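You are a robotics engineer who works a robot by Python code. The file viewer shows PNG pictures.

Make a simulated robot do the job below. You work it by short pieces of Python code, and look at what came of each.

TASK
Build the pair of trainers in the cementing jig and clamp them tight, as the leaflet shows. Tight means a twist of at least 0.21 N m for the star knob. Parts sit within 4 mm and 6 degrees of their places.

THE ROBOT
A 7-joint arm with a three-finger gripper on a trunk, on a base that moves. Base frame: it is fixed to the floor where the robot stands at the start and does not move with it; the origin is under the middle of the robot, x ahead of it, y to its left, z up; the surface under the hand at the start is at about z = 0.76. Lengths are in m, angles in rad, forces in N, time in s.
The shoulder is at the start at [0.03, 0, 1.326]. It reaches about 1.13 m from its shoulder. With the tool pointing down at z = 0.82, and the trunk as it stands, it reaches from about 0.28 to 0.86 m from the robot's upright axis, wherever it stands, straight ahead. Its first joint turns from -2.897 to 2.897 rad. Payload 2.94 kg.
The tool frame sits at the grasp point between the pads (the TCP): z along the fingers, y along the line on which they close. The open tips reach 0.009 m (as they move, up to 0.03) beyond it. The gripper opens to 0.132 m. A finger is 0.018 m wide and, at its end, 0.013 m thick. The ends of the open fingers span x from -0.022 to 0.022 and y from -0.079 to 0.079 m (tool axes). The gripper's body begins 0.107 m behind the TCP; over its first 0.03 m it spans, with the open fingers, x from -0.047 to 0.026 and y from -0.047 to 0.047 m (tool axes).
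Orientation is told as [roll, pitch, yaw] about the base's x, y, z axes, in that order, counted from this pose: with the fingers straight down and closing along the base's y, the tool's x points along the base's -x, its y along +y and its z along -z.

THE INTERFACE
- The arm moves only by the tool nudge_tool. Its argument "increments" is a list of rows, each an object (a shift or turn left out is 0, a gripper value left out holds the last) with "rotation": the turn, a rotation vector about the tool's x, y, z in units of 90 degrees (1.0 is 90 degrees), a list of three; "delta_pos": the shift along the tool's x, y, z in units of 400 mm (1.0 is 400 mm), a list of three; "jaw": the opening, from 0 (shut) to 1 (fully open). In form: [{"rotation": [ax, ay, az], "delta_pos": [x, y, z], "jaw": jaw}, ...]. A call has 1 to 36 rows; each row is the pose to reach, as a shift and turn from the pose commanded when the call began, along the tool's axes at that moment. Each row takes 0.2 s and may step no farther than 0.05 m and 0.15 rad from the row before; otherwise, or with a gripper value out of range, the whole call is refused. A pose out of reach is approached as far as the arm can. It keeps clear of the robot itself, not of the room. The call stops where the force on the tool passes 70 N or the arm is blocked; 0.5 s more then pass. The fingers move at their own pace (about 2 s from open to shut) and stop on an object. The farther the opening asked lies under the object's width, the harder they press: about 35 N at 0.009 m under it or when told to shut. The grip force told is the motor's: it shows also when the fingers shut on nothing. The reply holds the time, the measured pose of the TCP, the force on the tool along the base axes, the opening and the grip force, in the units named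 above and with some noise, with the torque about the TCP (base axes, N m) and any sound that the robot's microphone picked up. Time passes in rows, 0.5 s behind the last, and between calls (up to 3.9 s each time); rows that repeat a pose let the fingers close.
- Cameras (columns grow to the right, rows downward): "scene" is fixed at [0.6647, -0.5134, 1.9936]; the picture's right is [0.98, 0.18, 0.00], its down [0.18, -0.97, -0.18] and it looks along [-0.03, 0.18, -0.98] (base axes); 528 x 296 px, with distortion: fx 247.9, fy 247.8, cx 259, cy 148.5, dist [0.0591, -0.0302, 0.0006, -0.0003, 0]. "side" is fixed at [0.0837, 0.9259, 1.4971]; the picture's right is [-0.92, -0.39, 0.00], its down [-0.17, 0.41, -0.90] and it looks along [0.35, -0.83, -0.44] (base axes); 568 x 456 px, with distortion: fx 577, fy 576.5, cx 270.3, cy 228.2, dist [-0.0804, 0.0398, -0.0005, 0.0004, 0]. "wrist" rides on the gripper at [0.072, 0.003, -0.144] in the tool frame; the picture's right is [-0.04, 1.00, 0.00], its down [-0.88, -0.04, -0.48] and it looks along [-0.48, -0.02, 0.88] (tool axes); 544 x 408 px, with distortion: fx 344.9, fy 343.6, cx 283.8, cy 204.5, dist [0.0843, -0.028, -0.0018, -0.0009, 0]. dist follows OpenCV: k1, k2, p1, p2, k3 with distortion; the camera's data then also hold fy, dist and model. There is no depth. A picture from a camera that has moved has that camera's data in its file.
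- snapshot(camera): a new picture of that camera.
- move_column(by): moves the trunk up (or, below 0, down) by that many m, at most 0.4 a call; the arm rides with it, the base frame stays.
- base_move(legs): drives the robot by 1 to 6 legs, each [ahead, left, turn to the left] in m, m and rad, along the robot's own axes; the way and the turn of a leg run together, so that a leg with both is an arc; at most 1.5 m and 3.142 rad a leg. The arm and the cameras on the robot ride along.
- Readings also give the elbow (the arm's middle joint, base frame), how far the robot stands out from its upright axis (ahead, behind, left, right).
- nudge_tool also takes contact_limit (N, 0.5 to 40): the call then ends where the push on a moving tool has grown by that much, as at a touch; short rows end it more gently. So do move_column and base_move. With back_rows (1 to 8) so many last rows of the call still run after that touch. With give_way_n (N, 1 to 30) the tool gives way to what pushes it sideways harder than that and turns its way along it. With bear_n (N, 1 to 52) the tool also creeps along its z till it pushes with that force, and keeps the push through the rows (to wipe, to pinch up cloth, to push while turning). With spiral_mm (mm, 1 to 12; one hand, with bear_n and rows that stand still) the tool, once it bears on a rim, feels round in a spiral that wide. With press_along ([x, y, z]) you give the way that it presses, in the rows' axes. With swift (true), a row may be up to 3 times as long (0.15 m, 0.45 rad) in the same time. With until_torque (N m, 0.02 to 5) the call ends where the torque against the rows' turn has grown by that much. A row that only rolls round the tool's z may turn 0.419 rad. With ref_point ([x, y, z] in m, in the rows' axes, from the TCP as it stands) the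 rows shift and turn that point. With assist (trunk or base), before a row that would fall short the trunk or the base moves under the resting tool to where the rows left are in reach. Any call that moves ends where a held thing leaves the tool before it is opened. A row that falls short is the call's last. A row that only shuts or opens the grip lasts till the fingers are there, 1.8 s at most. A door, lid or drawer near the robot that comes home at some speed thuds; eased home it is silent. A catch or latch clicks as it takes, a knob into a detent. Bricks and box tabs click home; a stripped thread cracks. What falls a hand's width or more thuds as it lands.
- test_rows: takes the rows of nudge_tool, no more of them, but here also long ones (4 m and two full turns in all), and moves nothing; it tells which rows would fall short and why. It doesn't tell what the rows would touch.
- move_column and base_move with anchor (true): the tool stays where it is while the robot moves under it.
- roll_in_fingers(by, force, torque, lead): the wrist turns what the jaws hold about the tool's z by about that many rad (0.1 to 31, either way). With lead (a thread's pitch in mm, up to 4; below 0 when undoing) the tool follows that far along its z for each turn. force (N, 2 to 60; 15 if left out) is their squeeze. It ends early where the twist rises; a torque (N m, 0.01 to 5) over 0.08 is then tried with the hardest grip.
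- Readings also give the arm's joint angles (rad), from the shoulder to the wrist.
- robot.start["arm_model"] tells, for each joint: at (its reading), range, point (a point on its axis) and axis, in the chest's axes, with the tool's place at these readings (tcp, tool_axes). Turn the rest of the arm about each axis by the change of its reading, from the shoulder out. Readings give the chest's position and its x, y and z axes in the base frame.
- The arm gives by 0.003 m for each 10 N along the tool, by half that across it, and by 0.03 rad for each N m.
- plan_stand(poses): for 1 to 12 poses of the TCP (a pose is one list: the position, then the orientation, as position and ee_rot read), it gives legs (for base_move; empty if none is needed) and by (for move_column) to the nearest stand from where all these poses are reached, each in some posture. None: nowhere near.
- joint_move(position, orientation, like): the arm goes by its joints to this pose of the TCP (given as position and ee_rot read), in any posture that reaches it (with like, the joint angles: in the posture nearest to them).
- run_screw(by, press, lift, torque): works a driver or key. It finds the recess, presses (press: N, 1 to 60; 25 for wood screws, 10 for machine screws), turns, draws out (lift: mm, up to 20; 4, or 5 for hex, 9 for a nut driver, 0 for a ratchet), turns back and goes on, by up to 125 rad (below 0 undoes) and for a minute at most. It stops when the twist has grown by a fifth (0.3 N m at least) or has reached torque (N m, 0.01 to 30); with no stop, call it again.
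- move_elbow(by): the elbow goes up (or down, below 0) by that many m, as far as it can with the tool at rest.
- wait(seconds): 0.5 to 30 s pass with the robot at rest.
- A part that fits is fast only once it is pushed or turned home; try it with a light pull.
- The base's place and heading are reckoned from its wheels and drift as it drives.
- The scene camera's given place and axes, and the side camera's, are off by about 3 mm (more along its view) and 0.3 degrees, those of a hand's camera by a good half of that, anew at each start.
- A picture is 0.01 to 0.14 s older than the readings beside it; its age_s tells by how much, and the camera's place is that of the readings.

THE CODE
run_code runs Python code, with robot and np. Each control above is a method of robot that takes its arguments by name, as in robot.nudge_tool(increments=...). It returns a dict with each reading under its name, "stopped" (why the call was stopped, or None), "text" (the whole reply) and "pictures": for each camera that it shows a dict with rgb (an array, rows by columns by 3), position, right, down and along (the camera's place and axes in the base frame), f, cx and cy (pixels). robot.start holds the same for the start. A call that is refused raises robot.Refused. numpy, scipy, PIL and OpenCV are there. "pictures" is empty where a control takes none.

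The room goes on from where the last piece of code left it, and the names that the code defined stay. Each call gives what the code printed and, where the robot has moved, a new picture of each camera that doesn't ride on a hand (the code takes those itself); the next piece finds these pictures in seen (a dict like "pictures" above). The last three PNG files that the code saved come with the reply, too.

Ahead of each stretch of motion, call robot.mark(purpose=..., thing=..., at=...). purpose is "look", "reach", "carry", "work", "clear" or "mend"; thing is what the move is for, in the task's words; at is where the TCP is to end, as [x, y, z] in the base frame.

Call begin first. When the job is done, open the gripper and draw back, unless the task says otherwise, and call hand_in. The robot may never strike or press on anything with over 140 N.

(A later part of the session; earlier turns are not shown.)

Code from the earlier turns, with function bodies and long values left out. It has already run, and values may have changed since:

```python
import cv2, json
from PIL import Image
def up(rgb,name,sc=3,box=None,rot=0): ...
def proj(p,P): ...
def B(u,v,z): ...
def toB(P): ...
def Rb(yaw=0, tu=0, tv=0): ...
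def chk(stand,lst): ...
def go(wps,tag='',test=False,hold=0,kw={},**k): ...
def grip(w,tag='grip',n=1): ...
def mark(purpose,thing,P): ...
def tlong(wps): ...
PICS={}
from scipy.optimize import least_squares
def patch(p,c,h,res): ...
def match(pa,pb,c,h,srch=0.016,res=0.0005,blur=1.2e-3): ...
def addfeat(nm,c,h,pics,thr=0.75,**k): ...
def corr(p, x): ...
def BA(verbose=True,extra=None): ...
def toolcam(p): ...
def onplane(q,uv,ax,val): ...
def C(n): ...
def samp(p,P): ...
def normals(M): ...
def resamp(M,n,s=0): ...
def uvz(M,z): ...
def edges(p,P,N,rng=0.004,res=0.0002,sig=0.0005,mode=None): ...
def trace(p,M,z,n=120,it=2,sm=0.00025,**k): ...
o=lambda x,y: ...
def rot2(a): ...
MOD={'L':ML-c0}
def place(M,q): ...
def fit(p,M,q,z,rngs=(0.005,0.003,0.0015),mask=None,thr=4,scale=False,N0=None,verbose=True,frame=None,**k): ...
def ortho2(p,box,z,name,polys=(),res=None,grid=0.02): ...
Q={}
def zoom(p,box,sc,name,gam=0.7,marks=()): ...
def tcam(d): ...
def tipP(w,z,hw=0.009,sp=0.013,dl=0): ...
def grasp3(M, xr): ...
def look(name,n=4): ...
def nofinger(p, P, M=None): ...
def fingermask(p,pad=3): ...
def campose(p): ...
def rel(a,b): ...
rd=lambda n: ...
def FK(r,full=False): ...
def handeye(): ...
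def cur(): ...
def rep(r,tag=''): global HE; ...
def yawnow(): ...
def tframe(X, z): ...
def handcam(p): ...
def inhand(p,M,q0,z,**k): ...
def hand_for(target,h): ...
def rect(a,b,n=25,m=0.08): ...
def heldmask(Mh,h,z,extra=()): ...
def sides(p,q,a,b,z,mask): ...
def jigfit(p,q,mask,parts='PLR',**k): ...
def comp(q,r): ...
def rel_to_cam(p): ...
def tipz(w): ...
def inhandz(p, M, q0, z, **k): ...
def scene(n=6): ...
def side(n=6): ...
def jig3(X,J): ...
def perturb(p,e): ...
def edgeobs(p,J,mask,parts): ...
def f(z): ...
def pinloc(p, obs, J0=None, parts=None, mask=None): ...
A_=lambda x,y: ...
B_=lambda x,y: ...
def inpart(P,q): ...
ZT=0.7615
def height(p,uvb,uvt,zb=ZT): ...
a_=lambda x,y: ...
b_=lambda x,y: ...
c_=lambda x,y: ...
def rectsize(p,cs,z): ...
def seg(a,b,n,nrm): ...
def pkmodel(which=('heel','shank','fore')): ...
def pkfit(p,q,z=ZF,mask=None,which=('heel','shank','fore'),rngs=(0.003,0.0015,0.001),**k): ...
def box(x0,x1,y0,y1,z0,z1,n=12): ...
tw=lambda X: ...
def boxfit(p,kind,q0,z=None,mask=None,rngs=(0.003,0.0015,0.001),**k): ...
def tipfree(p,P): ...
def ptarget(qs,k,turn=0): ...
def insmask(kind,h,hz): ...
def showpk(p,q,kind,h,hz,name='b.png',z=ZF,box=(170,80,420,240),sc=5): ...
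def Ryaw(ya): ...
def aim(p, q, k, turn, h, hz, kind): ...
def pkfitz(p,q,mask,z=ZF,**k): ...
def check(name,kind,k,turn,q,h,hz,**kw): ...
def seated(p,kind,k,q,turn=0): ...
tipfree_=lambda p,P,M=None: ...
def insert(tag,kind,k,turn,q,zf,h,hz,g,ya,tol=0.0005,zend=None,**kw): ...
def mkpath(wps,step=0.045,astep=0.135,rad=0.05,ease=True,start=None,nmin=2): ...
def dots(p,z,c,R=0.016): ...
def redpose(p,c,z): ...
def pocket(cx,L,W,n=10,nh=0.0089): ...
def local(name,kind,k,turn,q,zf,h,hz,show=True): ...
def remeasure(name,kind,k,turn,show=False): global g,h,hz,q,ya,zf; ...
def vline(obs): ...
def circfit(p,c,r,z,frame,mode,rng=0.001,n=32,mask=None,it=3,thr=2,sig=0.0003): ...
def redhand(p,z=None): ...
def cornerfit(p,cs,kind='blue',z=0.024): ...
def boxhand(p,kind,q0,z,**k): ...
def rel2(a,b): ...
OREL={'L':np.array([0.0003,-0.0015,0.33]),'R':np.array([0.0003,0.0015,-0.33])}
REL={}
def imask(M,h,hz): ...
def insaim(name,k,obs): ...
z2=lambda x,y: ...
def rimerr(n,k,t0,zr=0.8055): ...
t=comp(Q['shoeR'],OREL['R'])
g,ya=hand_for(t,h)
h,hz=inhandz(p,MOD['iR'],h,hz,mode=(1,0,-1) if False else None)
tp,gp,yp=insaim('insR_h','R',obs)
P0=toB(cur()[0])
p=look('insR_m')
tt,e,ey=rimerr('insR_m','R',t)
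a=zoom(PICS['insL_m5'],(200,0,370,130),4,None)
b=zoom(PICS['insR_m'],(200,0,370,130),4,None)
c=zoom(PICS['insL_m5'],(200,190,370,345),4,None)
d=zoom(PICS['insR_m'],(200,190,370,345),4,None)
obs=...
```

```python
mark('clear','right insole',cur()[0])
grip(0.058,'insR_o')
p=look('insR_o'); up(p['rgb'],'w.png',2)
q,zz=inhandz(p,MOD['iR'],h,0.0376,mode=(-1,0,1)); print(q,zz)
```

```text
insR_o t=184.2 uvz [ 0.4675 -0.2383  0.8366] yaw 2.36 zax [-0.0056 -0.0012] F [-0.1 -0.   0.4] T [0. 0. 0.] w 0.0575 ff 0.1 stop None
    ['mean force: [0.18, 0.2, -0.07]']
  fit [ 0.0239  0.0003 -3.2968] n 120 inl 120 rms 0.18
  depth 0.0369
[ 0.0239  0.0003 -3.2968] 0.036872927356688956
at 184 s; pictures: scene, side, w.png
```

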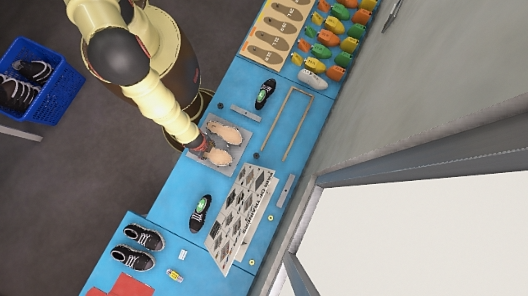

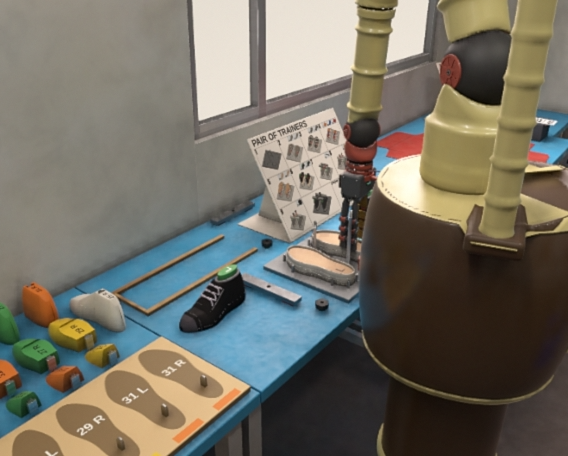

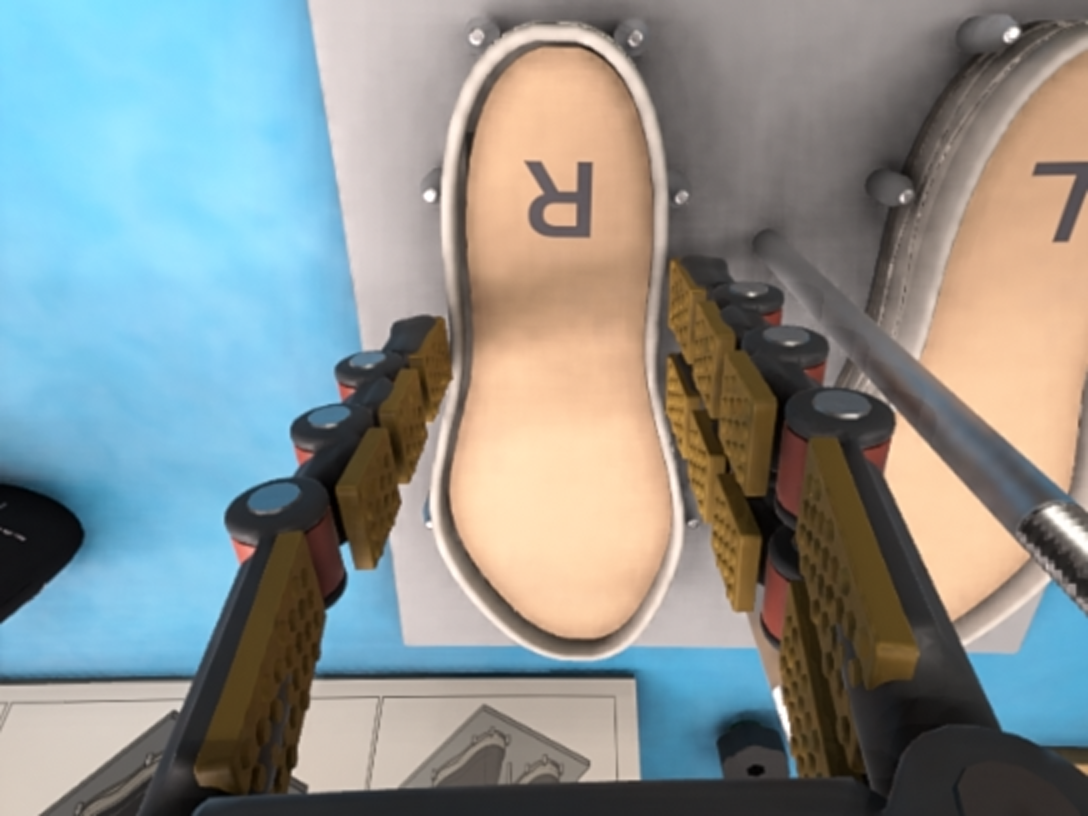

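```python
def fit6(p,M,q,z,mode=None,mask=nofinger):
    c=handcam(p); x=np.r_[q[:3],z,0,0]; N0=normals(M)
    def P3(x,MM):
        X=place(MM,x[:3]); return tframe(X,x[3]+MM[:,0]*x[4]+MM[:,1]*x[5])
    for it in range(4):
        P=P3(x,M); N3=(P3(x,M+N0*0.001)-P)*1000; d,b=edges(c,P,N3,rng=0.0012,mode=mode); ok=(b>4)&mask(c,P)
        uv=proj(c,P+N3*d[:,None]); n2=proj(c,P+N3*0.001)-proj(c,P); tg=np.roll(proj(c,P),-1,0)-np.roll(proj(c,P),1,0); n2=np.c_[tg[:,1],-tg[:,0]]; n2/=np.linalg.norm(n2,axis=1)[:,None]
        s=least_squares(lambda x:(((proj(c,P3(x,M))-uv)*n2).sum(1))[ok],x,x_scale=[1e-3,1e-3,0.1,1e-3,0.01,0.01],loss='soft_l1',f_scale=0.3); x=s.x
    return x,np.sqrt(np.mean(s.fun**2)),ok.sum()
print(fit6(PICS['insR_o'],MOD['iR'],q,zz,(-1,0,1)))
print(fit6(PICS['insL_o'],MOD['iL'],np.array([0.0235,-0.0026,-3.4]),0.0376,(-1,0,1)))
for n,k,q0 in(('insR_o','R',q),('insL_o','L',np.array([0.0235,-0.0026,-3.4]))):
    print(inhandz(PICS[n],MOD[k]-normals(MOD[k])*0.0002,q0,0.030,mode=(-1,-1,-1),rngs=(0.002,0.001)))
a=zoom(PICS['insL_o'],(200,0,360,340),3,None); b=zoom(PICS['insR_o'],(200,0,360,340),3,None); Image.fromarray(np.hstack([a,b])).save('z.png')
D=side(8); zoom(D,(165,250,265,345),10,'d.png',gam=0.5)
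S=scene(8); Image.fromarray(np.hstack([zoom(S,(240,70,295,120),11,None,gam=0.5),zoom(S,(175,188,230,238),11,None,gam=0.5)])).save('s.png')
```

```text
(array([ 0.0236,  0.0003, -3.2848,  0.0378, -0.015 ,  0.0008]), np.float64(0.20141667562201873), np.int64(120))
(array([ 0.0235, -0.0028, -3.2006,  0.038 , -0.0078, -0.0038]), np.float64(0.2429226958493188), np.int64(120))
  fit [ 0.0236 -0.0009 -3.541 ] n 84 inl 84 rms 0.25
  depth 0.0295
(array([ 0.0236, -0.0009, -3.541 ]), np.float64(0.029490751300919396))
  fit [ 0.0229 -0.002  -3.214 ] n 83 inl 83 rms 0.23
  depth 0.0300
(array([ 0.0229, -0.002 , -3.214 ]), np.float64(0.030012774010464118))
at 184 s; pictures: z.png, d.png, s.png
```

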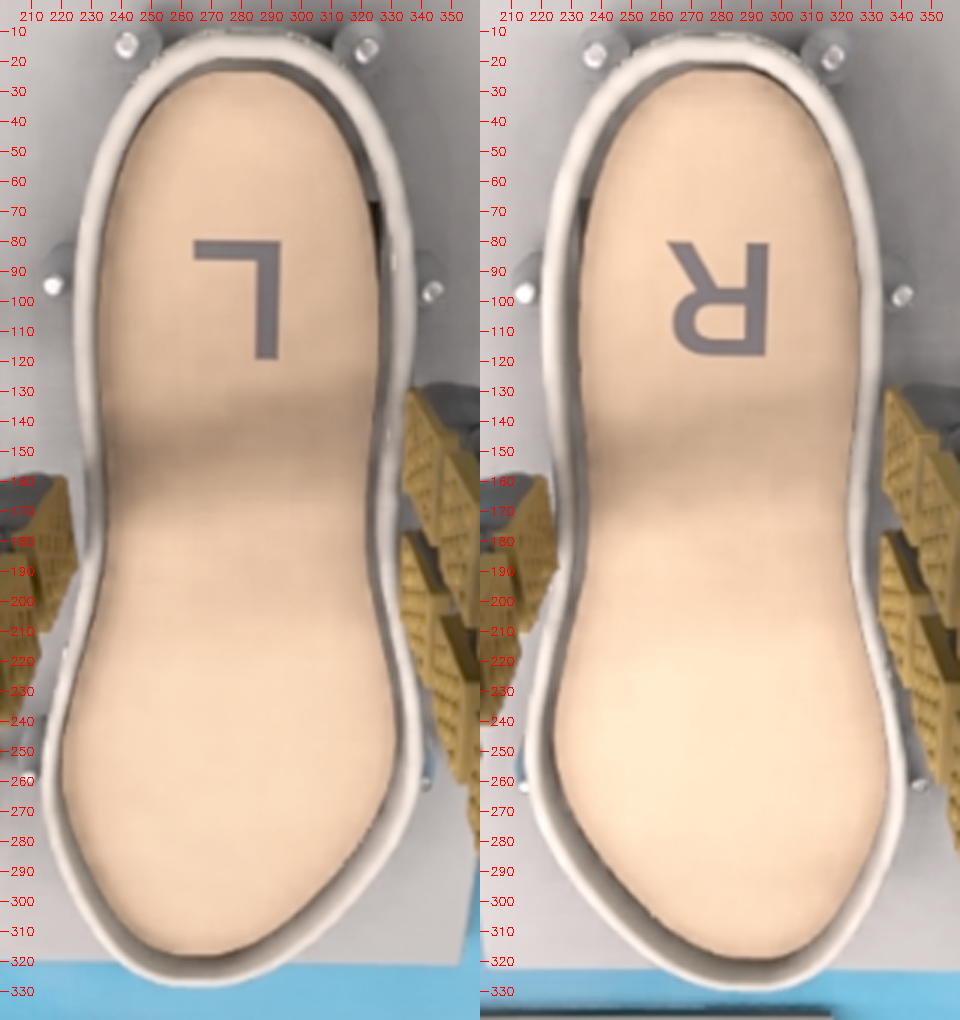

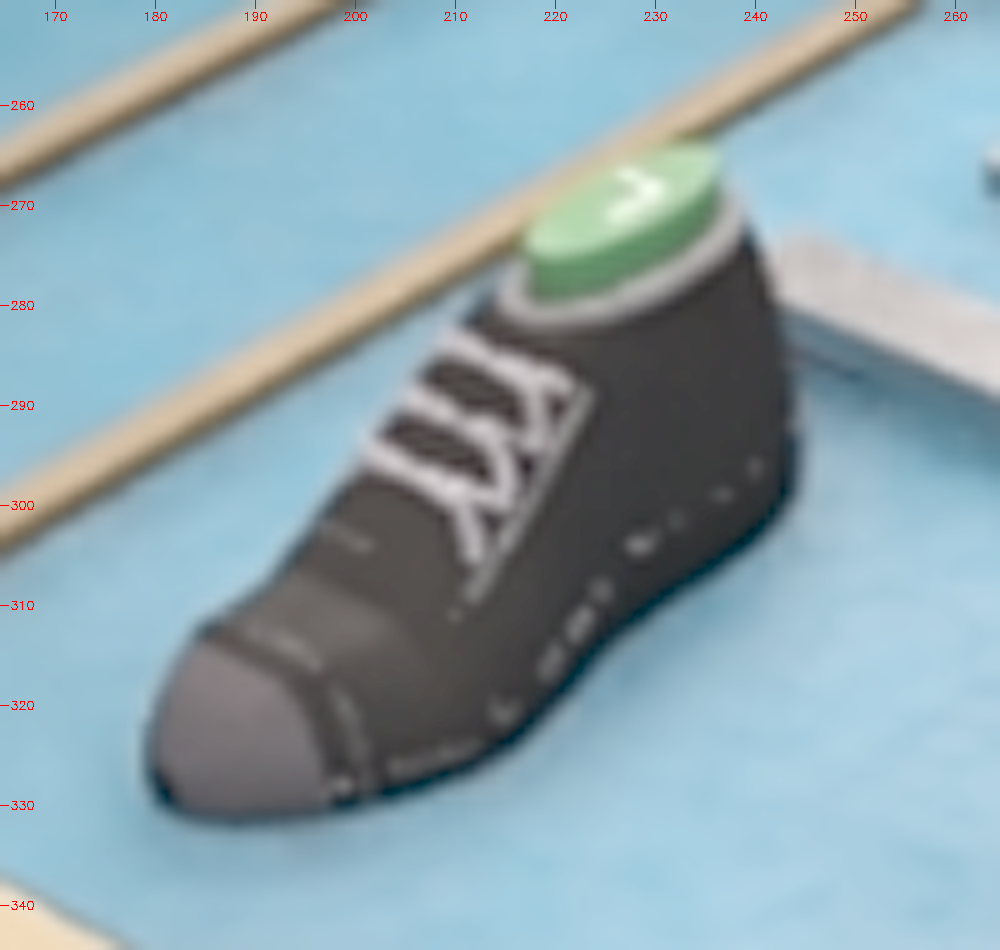

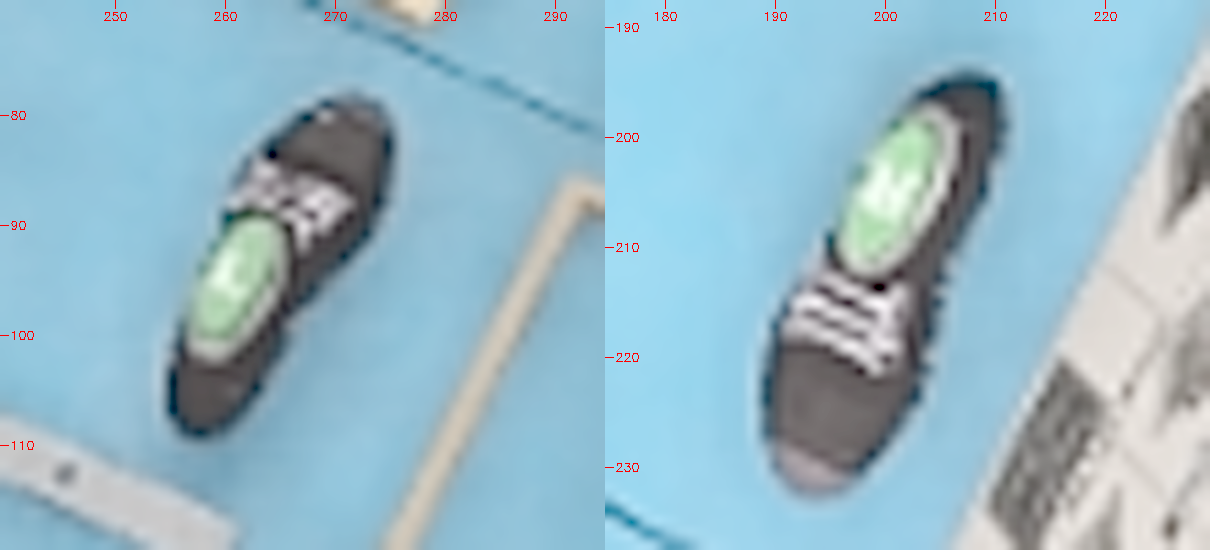

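```python
for n,p in PICS.items():
    if 'tcp' not in p: continue
    out=[]
    for nm,P in (('L',B(0.5845,0.111,0.852)),('Lt',B(0.585,0.2,0.78)),('R',B(0.564,-0.47,0.852)),('Rt',B(0.564,-0.56,0.78))):
        uv=proj(p,P)
        if 0<uv[0]<544 and 0<uv[1]<390: out.append((nm,uv.round()))
    if out: print(n,toB(p['tcp']),out)
```

```text
base1 [ 0.4555 -0.4032  1.1266] [('R', array([214., 162.])), ('Rt', array([159., 130.]))]
W0 [ 0.3496 -0.3889  1.1272] [('R', array([195., 227.])), ('Rt', array([147., 192.]))]
midR_p [ 0.4534 -0.4273  0.8443] [('R', array([529., 257.])), ('Rt', array([445., 293.]))]
midR_p2 [ 0.3972 -0.3879  0.8248] [('Rt', array([543., 337.]))]
midL_p [0.4723 0.1425 0.8294] [('Lt', array([ 91., 212.]))]
midL_g [0.4714 0.1363 0.7999] [('Lt', array([ 75., 258.]))]
red1_p [ 0.4542 -0.599   0.8159] [('Rt', array([366., 302.]))]
red1_d [ 0.4481 -0.5959  0.7959] [('Rt', array([370., 333.]))]
red1_g [ 0.4492 -0.5964  0.7956] [('Rt', array([371., 332.]))]
at 184 s; pictures: none, as the robot has not moved
```

```python
Image.fromarray(np.hstack([zoom(PICS['base1'],(130,100,260,220),5,None,gam=0.5),zoom(PICS['W0'],(115,160,245,280),5,None,gam=0.5)])).save('a.png')
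g_=lambda n:cv2.resize((255*(PICS[n]['rgb']/255.)**0.55).astype(np.uint8),None,fx=1.4,fy=1.4,interpolation=cv2.INTER_CUBIC)
Image.fromarray(np.vstack([np.hstack([g_('midR_p'),g_('midL_p')]),np.hstack([g_('red1_p'),g_('midL_g')])])).save('b.png')
up(PICS['base1']['rgb'][::-1,::-1],'c.png',2.5)
```

```text
at 184 s; pictures: a.png, b.png, c.png
```

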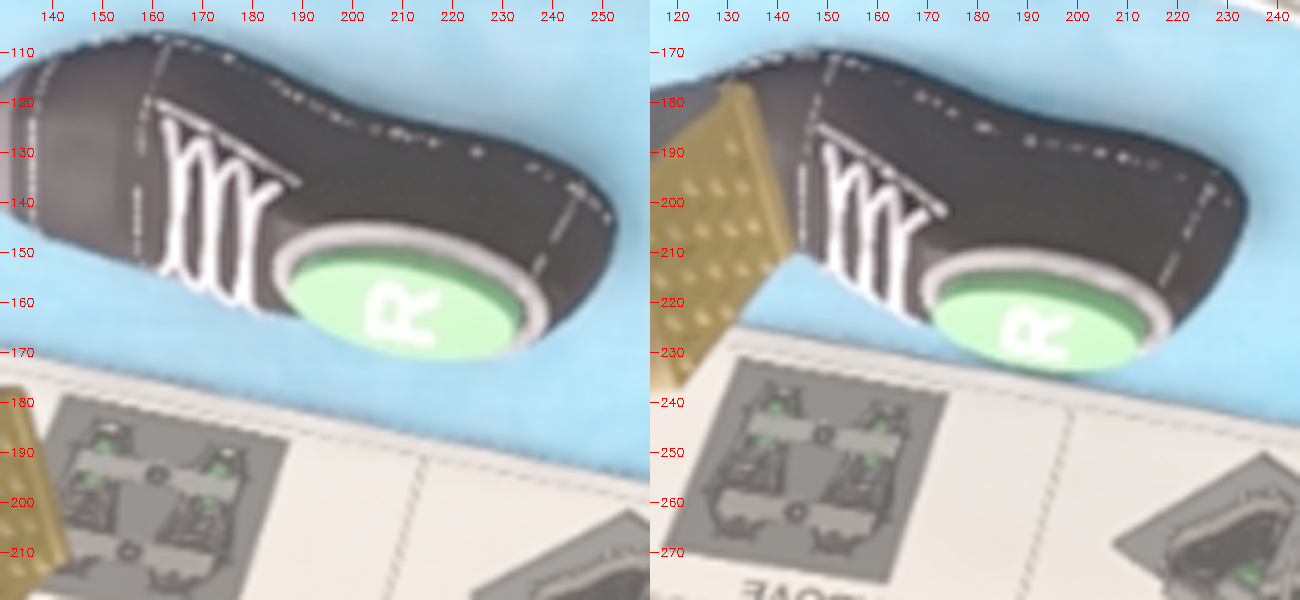

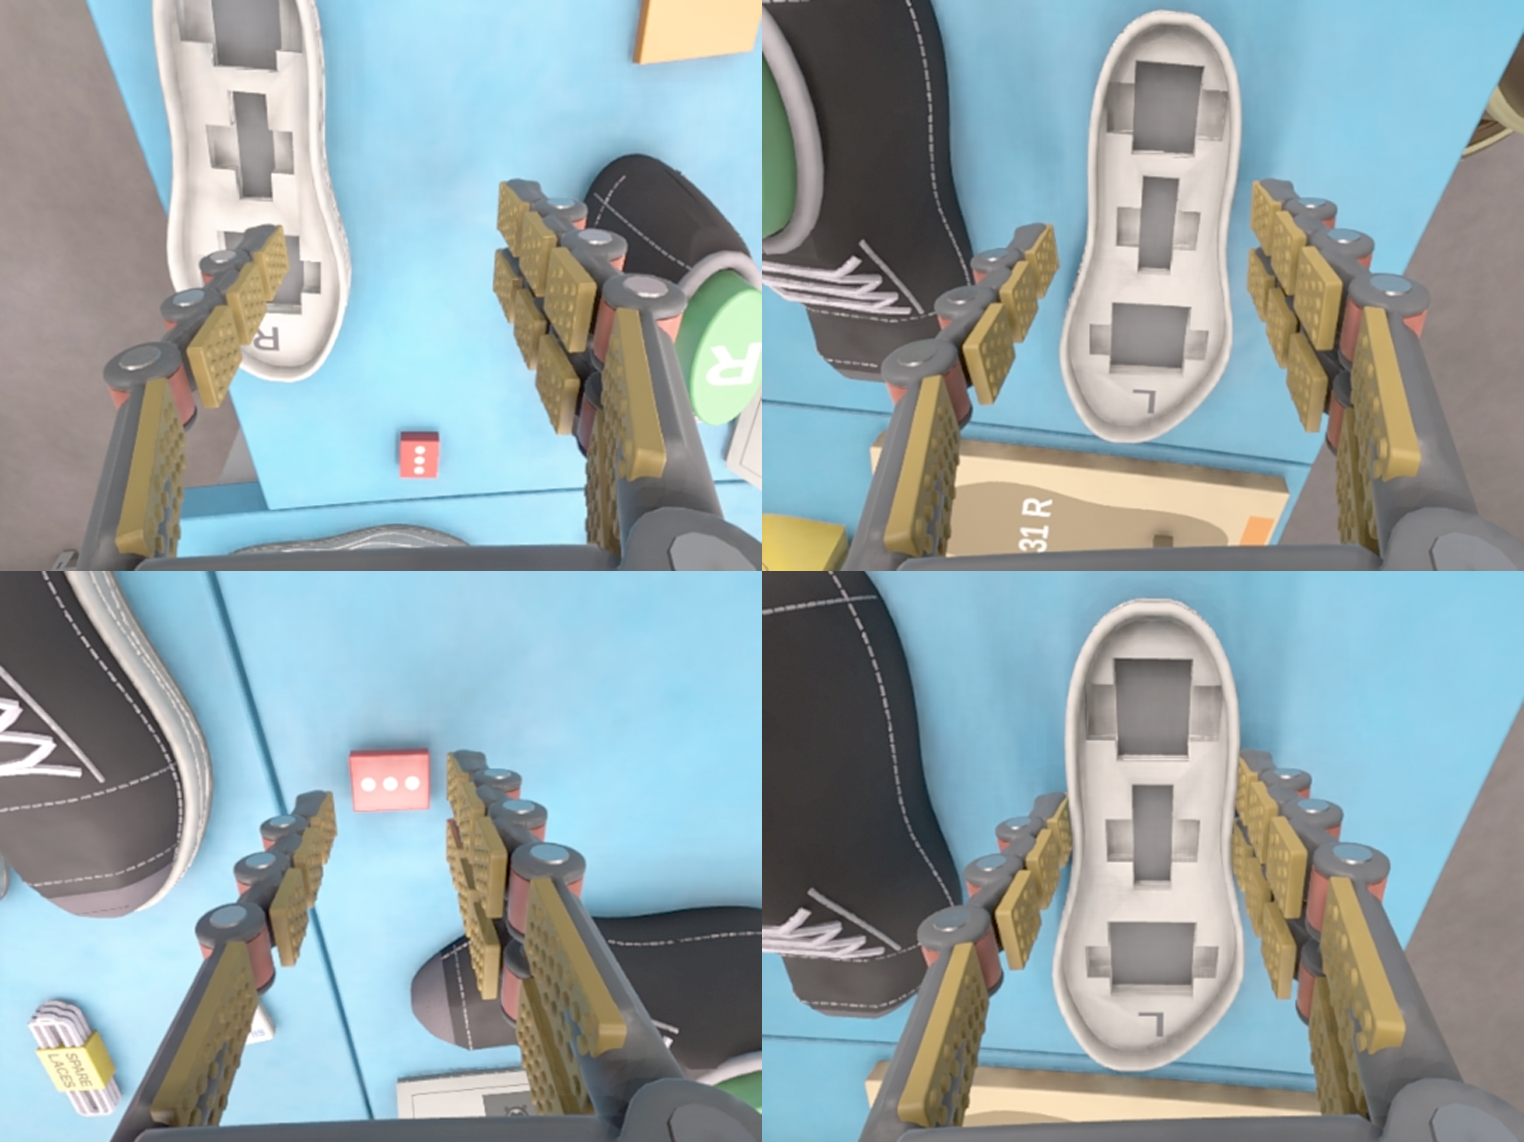

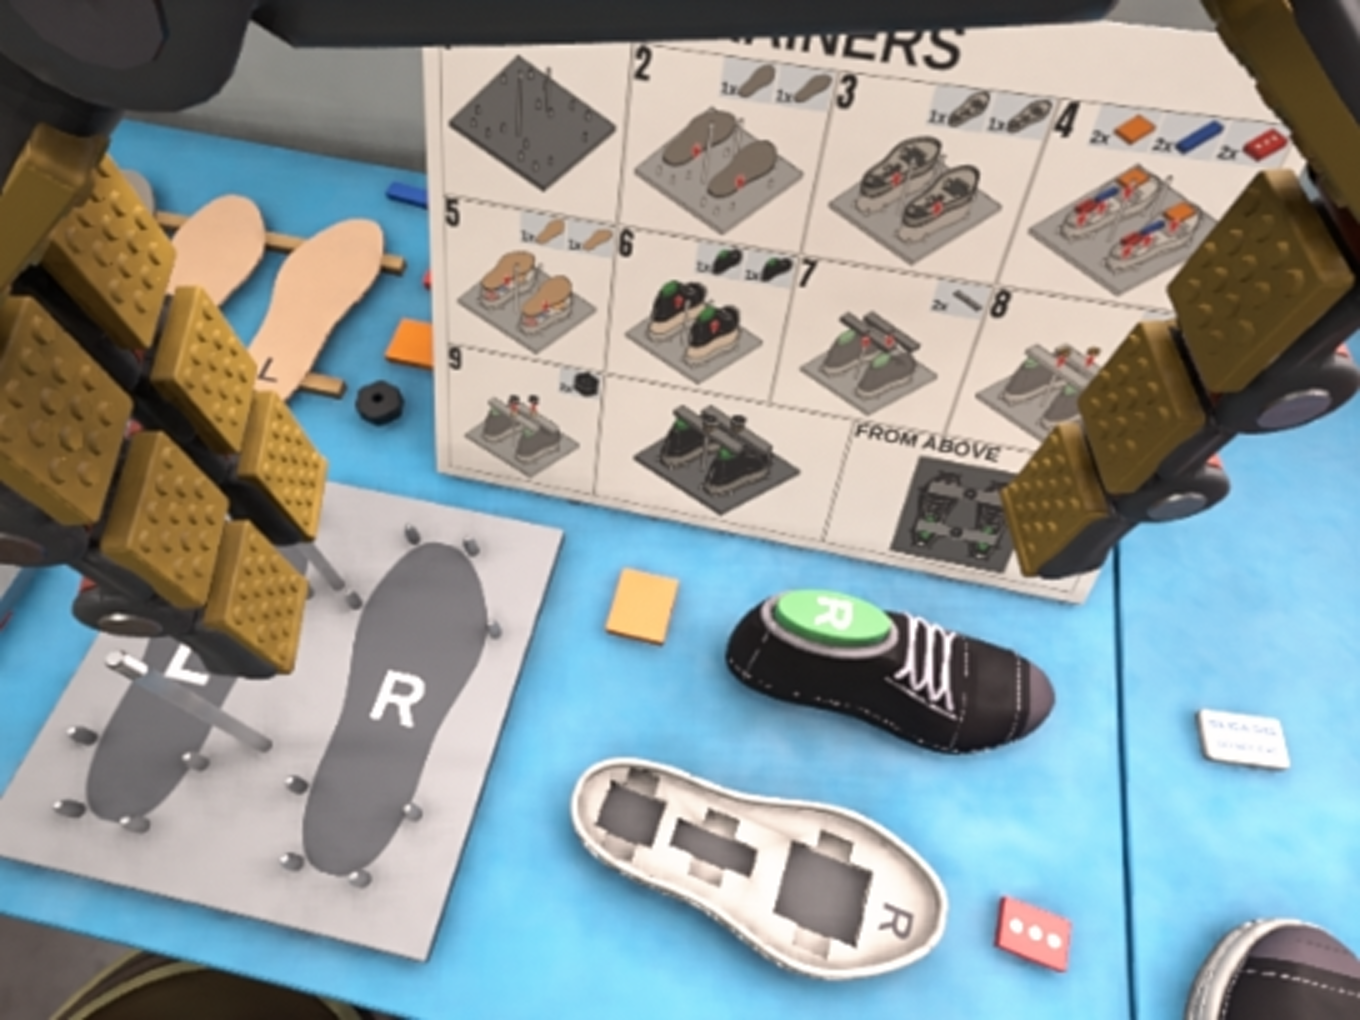

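```python
def ell(a,b,n=48):
    t=np.linspace(0,2*np.pi,n,endpoint=False); return np.c_[a*np.cos(t),b*np.sin(t)]
ims=[]
for n in ['base1','W0','midR_p']:
    ims.append(ortho2(C(n),(0.52,0.61,-0.53,-0.41),0.852,None,res=0.00022,grid=0.01))
Image.fromarray(np.hstack(ims)).save('a.png')
ims=[]
for n in ['base1','W0']:
    q=fit(C(n),MOD['iR'],[0.565,-0.52,-88],0.7635,mode=(0,1,1),mask=lambda p,P,M:(M[:,1]<0),rngs=(0.008,0.004,0.002))
    ims.append(ortho2(C(n),(0.51,0.62,-0.63,-0.41),0.7635,None,[place(MOD['iR'],q)],res=0.00025,grid=0.01))
Image.fromarray((255*(np.vstack(ims)/255.)**0.6).astype(np.uint8)).save('b.png')
print(MOD['iR'].min(0),MOD['iR'].max(0))
```

```text
fit [  0.5661  -0.5154 -89.2608] n 60 inl 47 rms 0.27
  fit [  0.5662  -0.5157 -89.3674] n 57 inl 50 rms 0.30
[-0.0934 -0.0357] [0.0942 0.0355]
at 184 s; pictures: a.png, b.png
```

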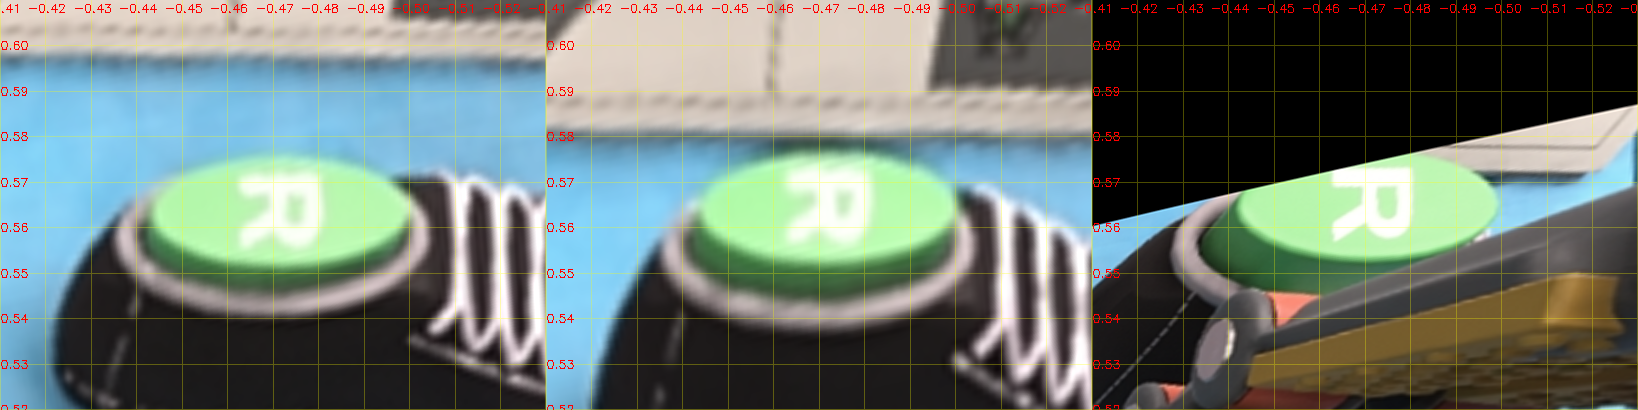

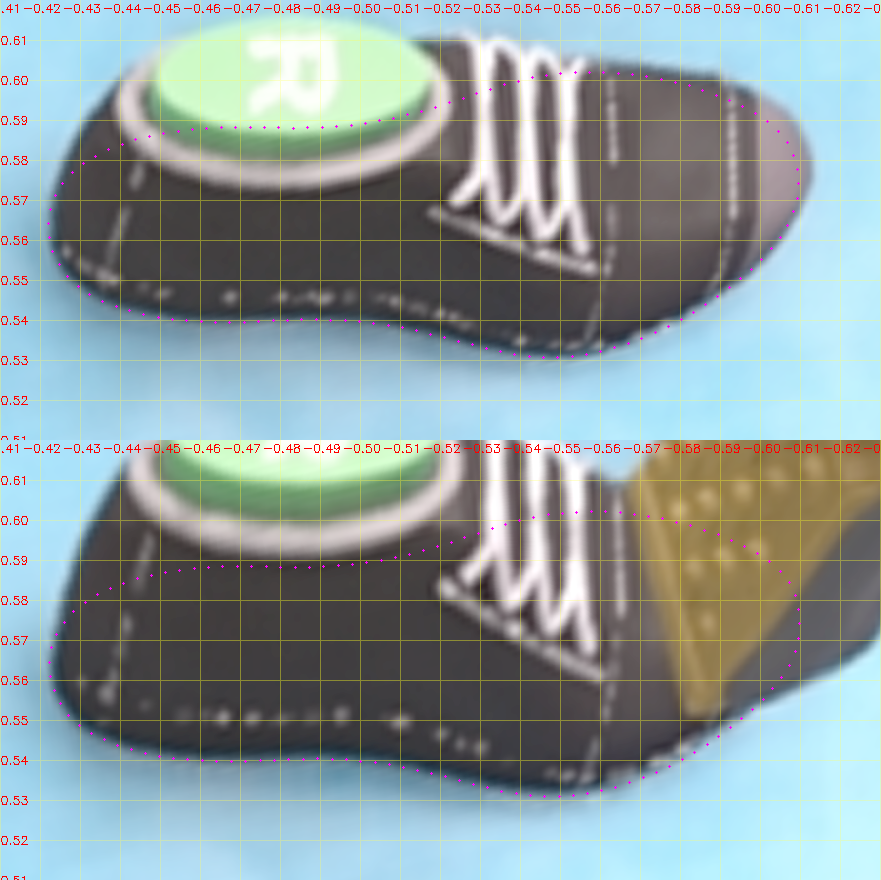

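```python
qU=np.array([0.5661,-0.5155,-89.3])
GU={'R':np.array([-0.025,-0.0015,2.5]),'L':np.array([-0.025,0.0015,2.5])}
t=comp(qU,GU['R']); print(t)
P0=toB(cur()[0])
wps=[(B(P0[0],P0[1],0.875),None,0.058),(B(0.51,-0.36,0.915),Rb(-45),0.062),(B(t[0],t[1],0.915),Rb(t[2]),0.066),(B(t[0],t[1],0.895),Rb(t[2]),0.066)]
go(wps,test=True,rad=[0.025,0.08,0.02])
mark('reach','right upper',B(t[0],t[1],0.815))
go(wps,'upR_p',rad=[0.025,0.08,0.02])
p=look('upR_p'); up((255*(p['rgb']/255.)**0.6).astype(np.uint8),'w.png',2)
```

```text
[  0.5643  -0.4905 -86.8   ]
18 every row is in reach
upR_p t=189.2 uvz [ 0.5654 -0.4905  0.8922] yaw -86.55 zax [ 0.0029 -0.0029] F [ 0.2 -1.1  0.3] T [-0.01  0.02 -0.01] w 0.0654 ff 0.0 stop None
at 189 s; pictures: scene, side, w.png
```

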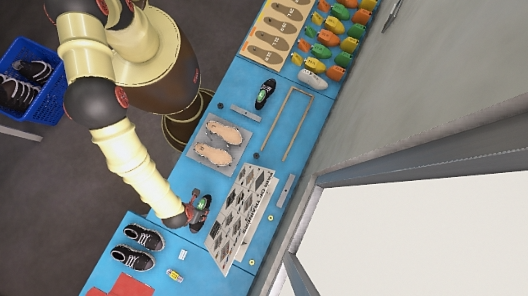

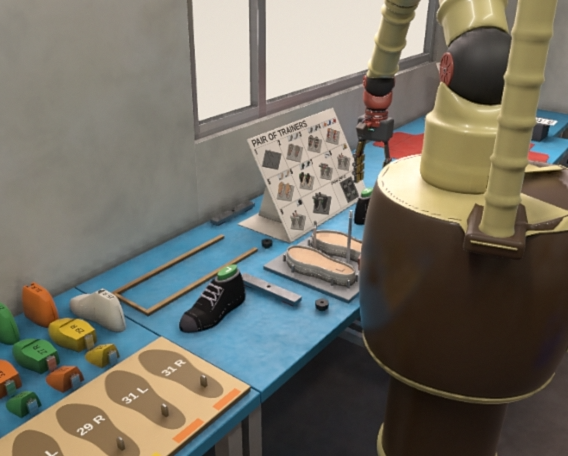

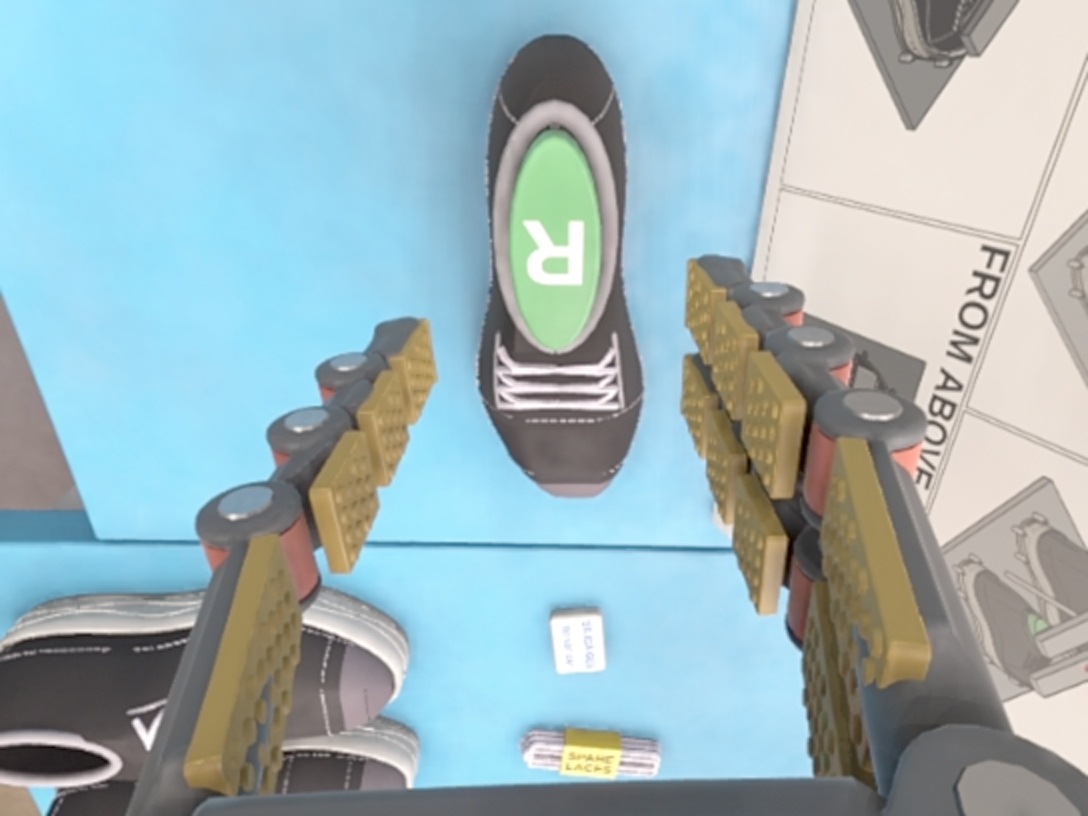

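```python
c=C('upR_p')
for z in (0.7615,0.767,0.772,0.777):
    q=fit(c,MOD['iR'],qU,z,mode=(0,1,1),mask=lambda p,P,M:(M[:,0]<0.05),rngs=(0.004,0.002))
def ellfit(p,q,ab,z,frame=uvz,mode=None,mask=None,rngs=(0.002,0.001,0.0006),fixab=False,thr=3):
    x=np.r_[q[:3],ab]
    for rng in rngs:
        M=ell(x[3],x[4],64); N0=normals(M); X=place(M,x[:3]); N=N0@rot2(x[2]).T; P=frame(X,z); d,b=edges(p,P,frame(X+N,z)-P,rng=rng,res=0.0001,sig=0.0003,mode=mode); ok=b>thr
        if mask is not None: ok&=mask(p,P,M)
        Y=(X+N*d[:,None])[ok]
        def f(x):
            L=(Y-x[:2])@rot2(x[2]); a,b=(ab if fixab else x[3:5]); r=np.hypot(L[:,0]/a,L[:,1]/b); return (r-1)/np.hypot(L[:,0]/a**2,L[:,1]/b**2)*r*1000
        s=least_squares(f,x,x_scale=[1e-3,1e-3,0.3,1e-3,1e-3],loss='soft_l1',f_scale=0.15); x=s.x
    print('  ell',x,'n',ok.sum(),'rms %.2f'%np.sqrt(np.mean(s.fun**2))); return x
for z in (0.850,0.852,0.854):
    print(z)
    for n in ('upR_p','base1','W0'):
        e=ellfit(C(n),[0.564,-0.471,-89],[0.0285,0.012],z,mode=(0,-1,0.3) if n=='upR_p' else None)
q=fit(c,MOD['iR'],qU,0.772,mode=(0,1,1),mask=lambda p,P,M:(M[:,0]<0.05),rngs=(0.004,0.002))
e=ellfit(c,[0.564,-0.471,-89],[0.0285,0.012],0.852,mode=(0,-1,0.3))
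zoom(PICS['upR_p'],(225,5,335,260),4.5,'z.png',gam=0.5,marks=np.r_[proj(c,uvz(place(MOD['iR'],q),0.772)),proj(c,uvz(place(ell(*e[3:]),e),0.852))])
```

```text
fit [  0.5663  -0.5125 -89.6332] n 84 inl 41 rms 0.33
  fit [  0.5665  -0.5125 -89.5302] n 84 inl 56 rms 0.32
  fit [  0.5664  -0.5125 -89.4851] n 87 inl 62 rms 0.32
  fit [  0.5663  -0.5126 -89.5242] n 87 inl 70 rms 0.31
0.85
  ell [  0.5645  -0.4698 -89.9989   0.0295   0.0122] n 64 rms 0.16
  ell [  0.5645  -0.4717 -89.2924   0.0286   0.012 ] n 64 rms 0.07
  ell [  0.5656  -0.472  -88.8154   0.0285   0.012 ] n 64 rms 0.07
0.852
  ell [  0.5645  -0.4693 -89.9629   0.0291   0.0121] n 64 rms 0.16
  ell [  0.5637  -0.4714 -89.3706   0.0285   0.012 ] n 64 rms 0.07
  ell [  0.5644  -0.4719 -88.6949   0.0282   0.012 ] n 64 rms 0.06
0.854
  ell [  0.5644  -0.4687 -90.1519   0.0288   0.012 ] n 64 rms 0.16
  ell [  0.5628  -0.4712 -89.3254   0.0283   0.0119] n 64 rms 0.07
  ell [  0.5631  -0.4715 -88.6698   0.028    0.012 ] n 64 rms 0.06
  fit [  0.5664  -0.5125 -89.4851] n 87 inl 62 rms 0.32
  ell [  0.5645  -0.4693 -89.9629   0.0291   0.0121] n 64 rms 0.16
at 189 s; pictures: z.png
```

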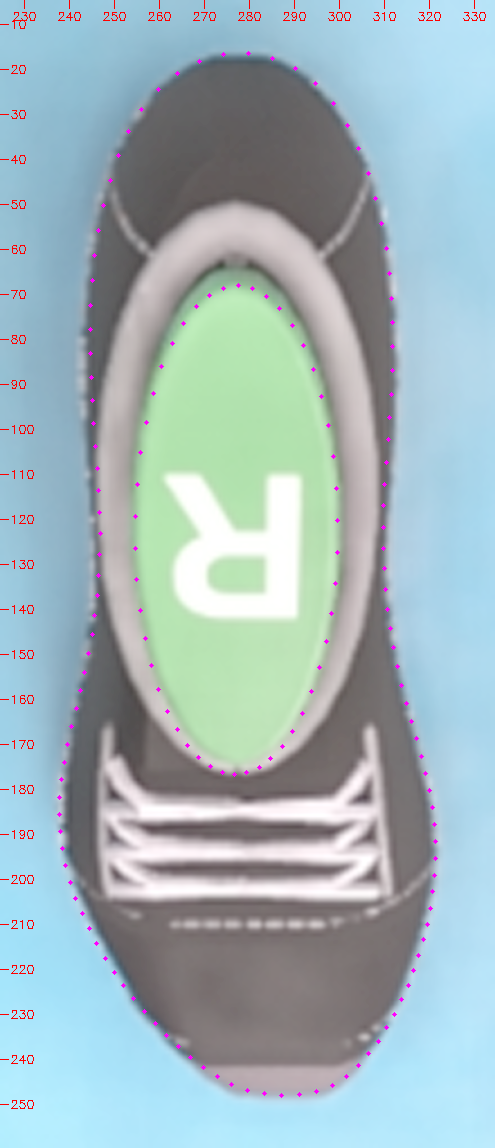

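```python
qU=q.copy(); t=comp(qU,GU['R']); print(t)
go([(B(t[0],t[1],0.815),Rb(t[2]),0.060)],'upR_d',step=0.03)
p=look('upR_d'); up((255*(p['rgb']/255.)**0.6).astype(np.uint8),'w.png',2)
```

```text
[  0.5647  -0.4875 -86.9851]
upR_d t=191.0 uvz [ 0.5628 -0.4884  0.8168] yaw -87.17 zax [0.0035 0.006 ] F [-0.2 -0.7 -0.6] T [ 0.01  0.   -0.01] w 0.0603 ff 0.0 stop None
at 191 s; pictures: scene, side, w.png
```

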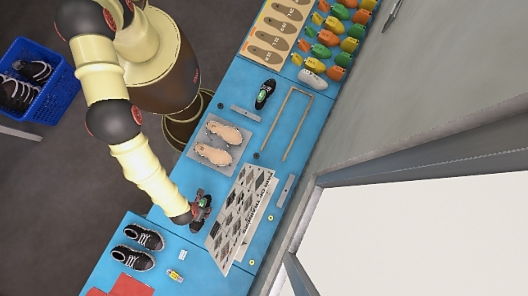

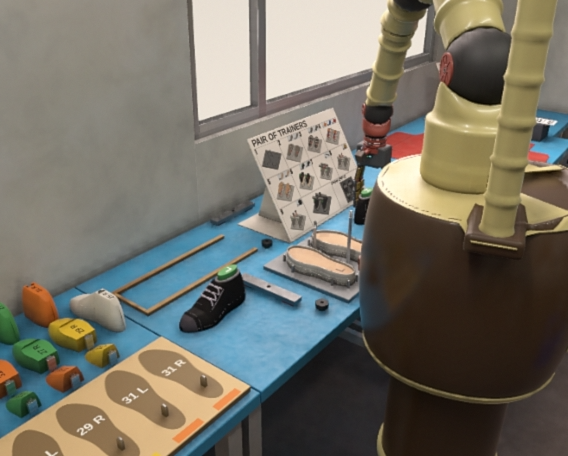

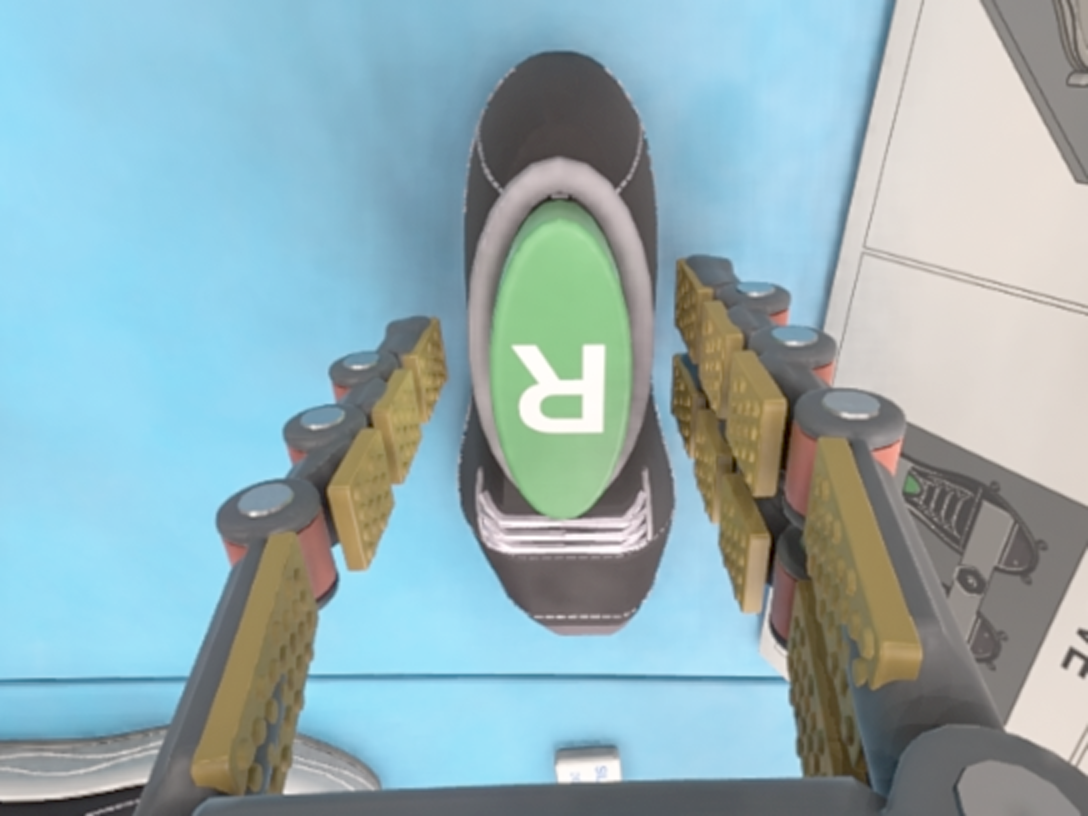

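```python
def upfit(n,k,h0,zb,verbose=True):
    # zb: depth of the upper's bottom along the tool
    p=handcam(PICS[n]); 
    q=fit(p,MOD['i'+k],h0,zb-0.013,frame=tframe,mode=(0,1,1),mask=lambda p,P,M:nofinger(p,P)&((M[:,0]<-0.04)|((M[:,0]>0.01)&(M[:,0]<0.04))),rngs=(0.003,0.0015,0.001),verbose=verbose)
    sg=1 if k=='L' else -1
    e=ellfit(p,comp(q,[-0.043,0.0015*sg,0]),[0.029,0.0121],zb-0.0905,frame=tframe,mode=(0,-1,0.3))
    print('  top rel',rel2(q,e[:3])); return q,e
zb=toB(cur()[0])[2]-ZT
q0,e0=upfit('upR_d','R',[0.025,0,-2.5],zb)
grip(0.038,'upR_g')
p=look('upR_g'); up((255*(p['rgb']/255.)**0.6).astype(np.uint8),'w.png',2)
h,eg=upfit('upR_g','R',q0,zb)
```

```text
fit [ 0.0247  0.0016 -2.4303] n 44 inl 44 rms 0.31
  ell [-0.0191  0.0023 -2.3041  0.0288  0.0122] n 64 rms 0.14
  top rel [-0.0438 -0.0011  0.1262]
upR_g t=191.9 uvz [ 0.5641 -0.4879  0.8177] yaw -87.21 zax [0.0012 0.0053] F [ 0.9 -0.5  0.4] T [-0.02 -0.06  0.02] w 0.0492 ff 30.9 stop None
    ['mean force: [0.19, 0.02, 0.06]']
  fit [ 0.0248  0.0009 -2.2759] n 34 inl 34 rms 0.34
  ell [-0.0193  0.0013 -2.3986  0.0286  0.0121] n 64 rms 0.14
  top rel [-0.0441 -0.0014 -0.1227]
at 192 s; pictures: scene, side, w.png
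```

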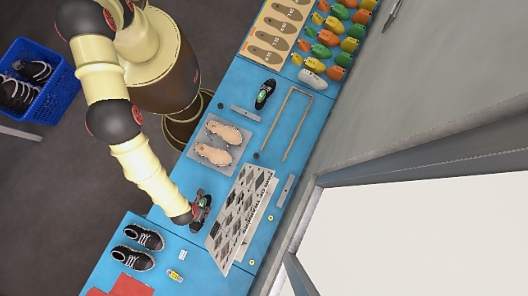

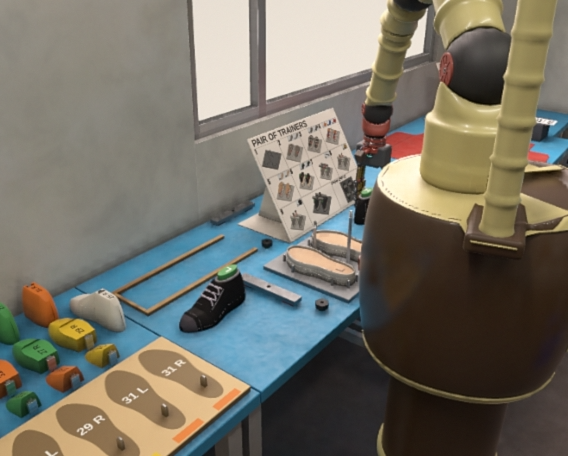

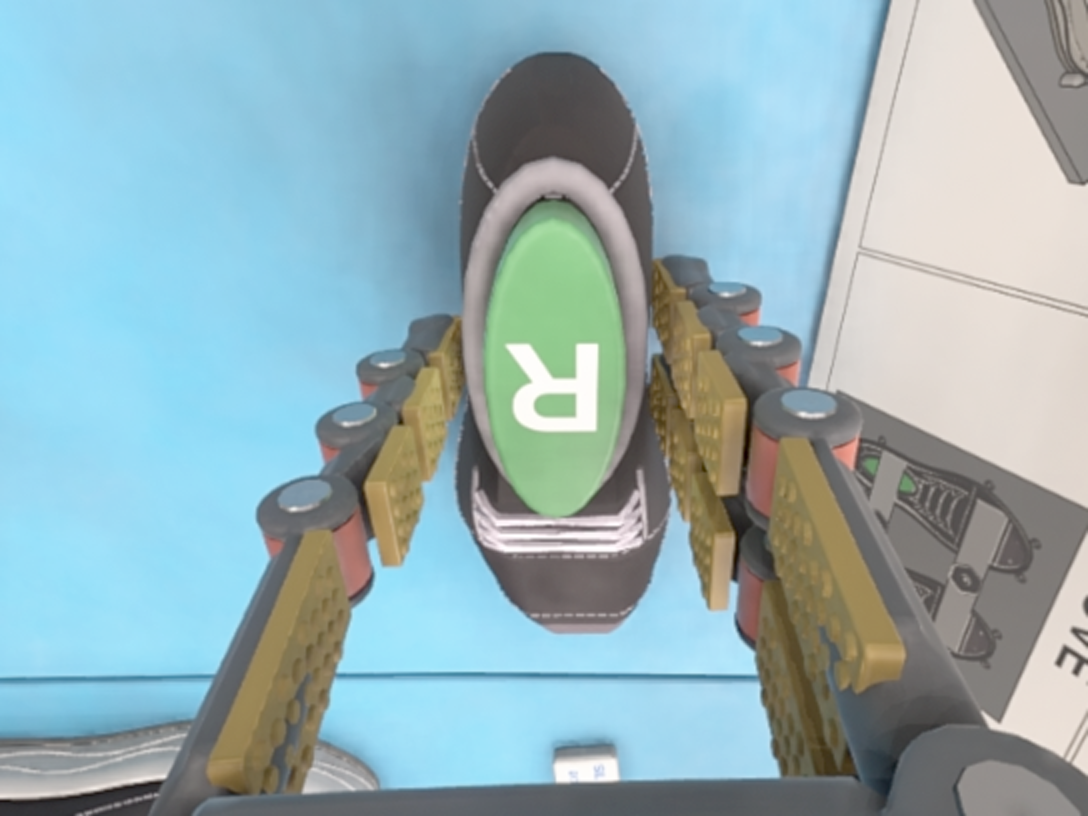

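```python
hz=0.0555
t=comp(Q['shoeR'],OREL['R']); t[1]-=0.0003; g,ya=hand_for(t,h); print(t,g,ya)
P0=toB(cur()[0])
mark('carry','right upper',B(g[0],g[1],0.854))
wps=[(B(P0[0],P0[1],0.855),None,None),(B(0.50,-0.40,0.89),Rb(-45),None),(B(g[0],-0.29,0.89),Rb(ya),None),(B(g[0],g[1],0.89),Rb(ya),None),(B(g[0],g[1],0.870),Rb(ya),None)]
go(wps,'upR_h',rad=[0.025,0.06,0.04,0.015],hold=1,astep=0.12)
p=look('upR_h'); up((255*(p['rgb']/255.)**0.7).astype(np.uint8),'w.png',2)
e=ellfit(handcam(p),eg[:3],eg[3:],zb-0.0905,frame=tframe,mode=(0,-1,0.3))
```

```text
[ 0.4897 -0.2386 -0.9468] [ 0.465  -0.2401] 1.329161931904769
upR_h t=196.2 uvz [ 0.4632 -0.239   0.8685] yaw 1.30 zax [-0.0052  0.0022] F [-0.3 -0.2 -4.5] T [-0.    0.08  0.03] w 0.0492 ff 35.0 stop None
  ell [-0.0193  0.0011 -2.0195  0.0285  0.0122] n 60 rms 0.14
at 196 s; pictures: scene, side, w.png
```

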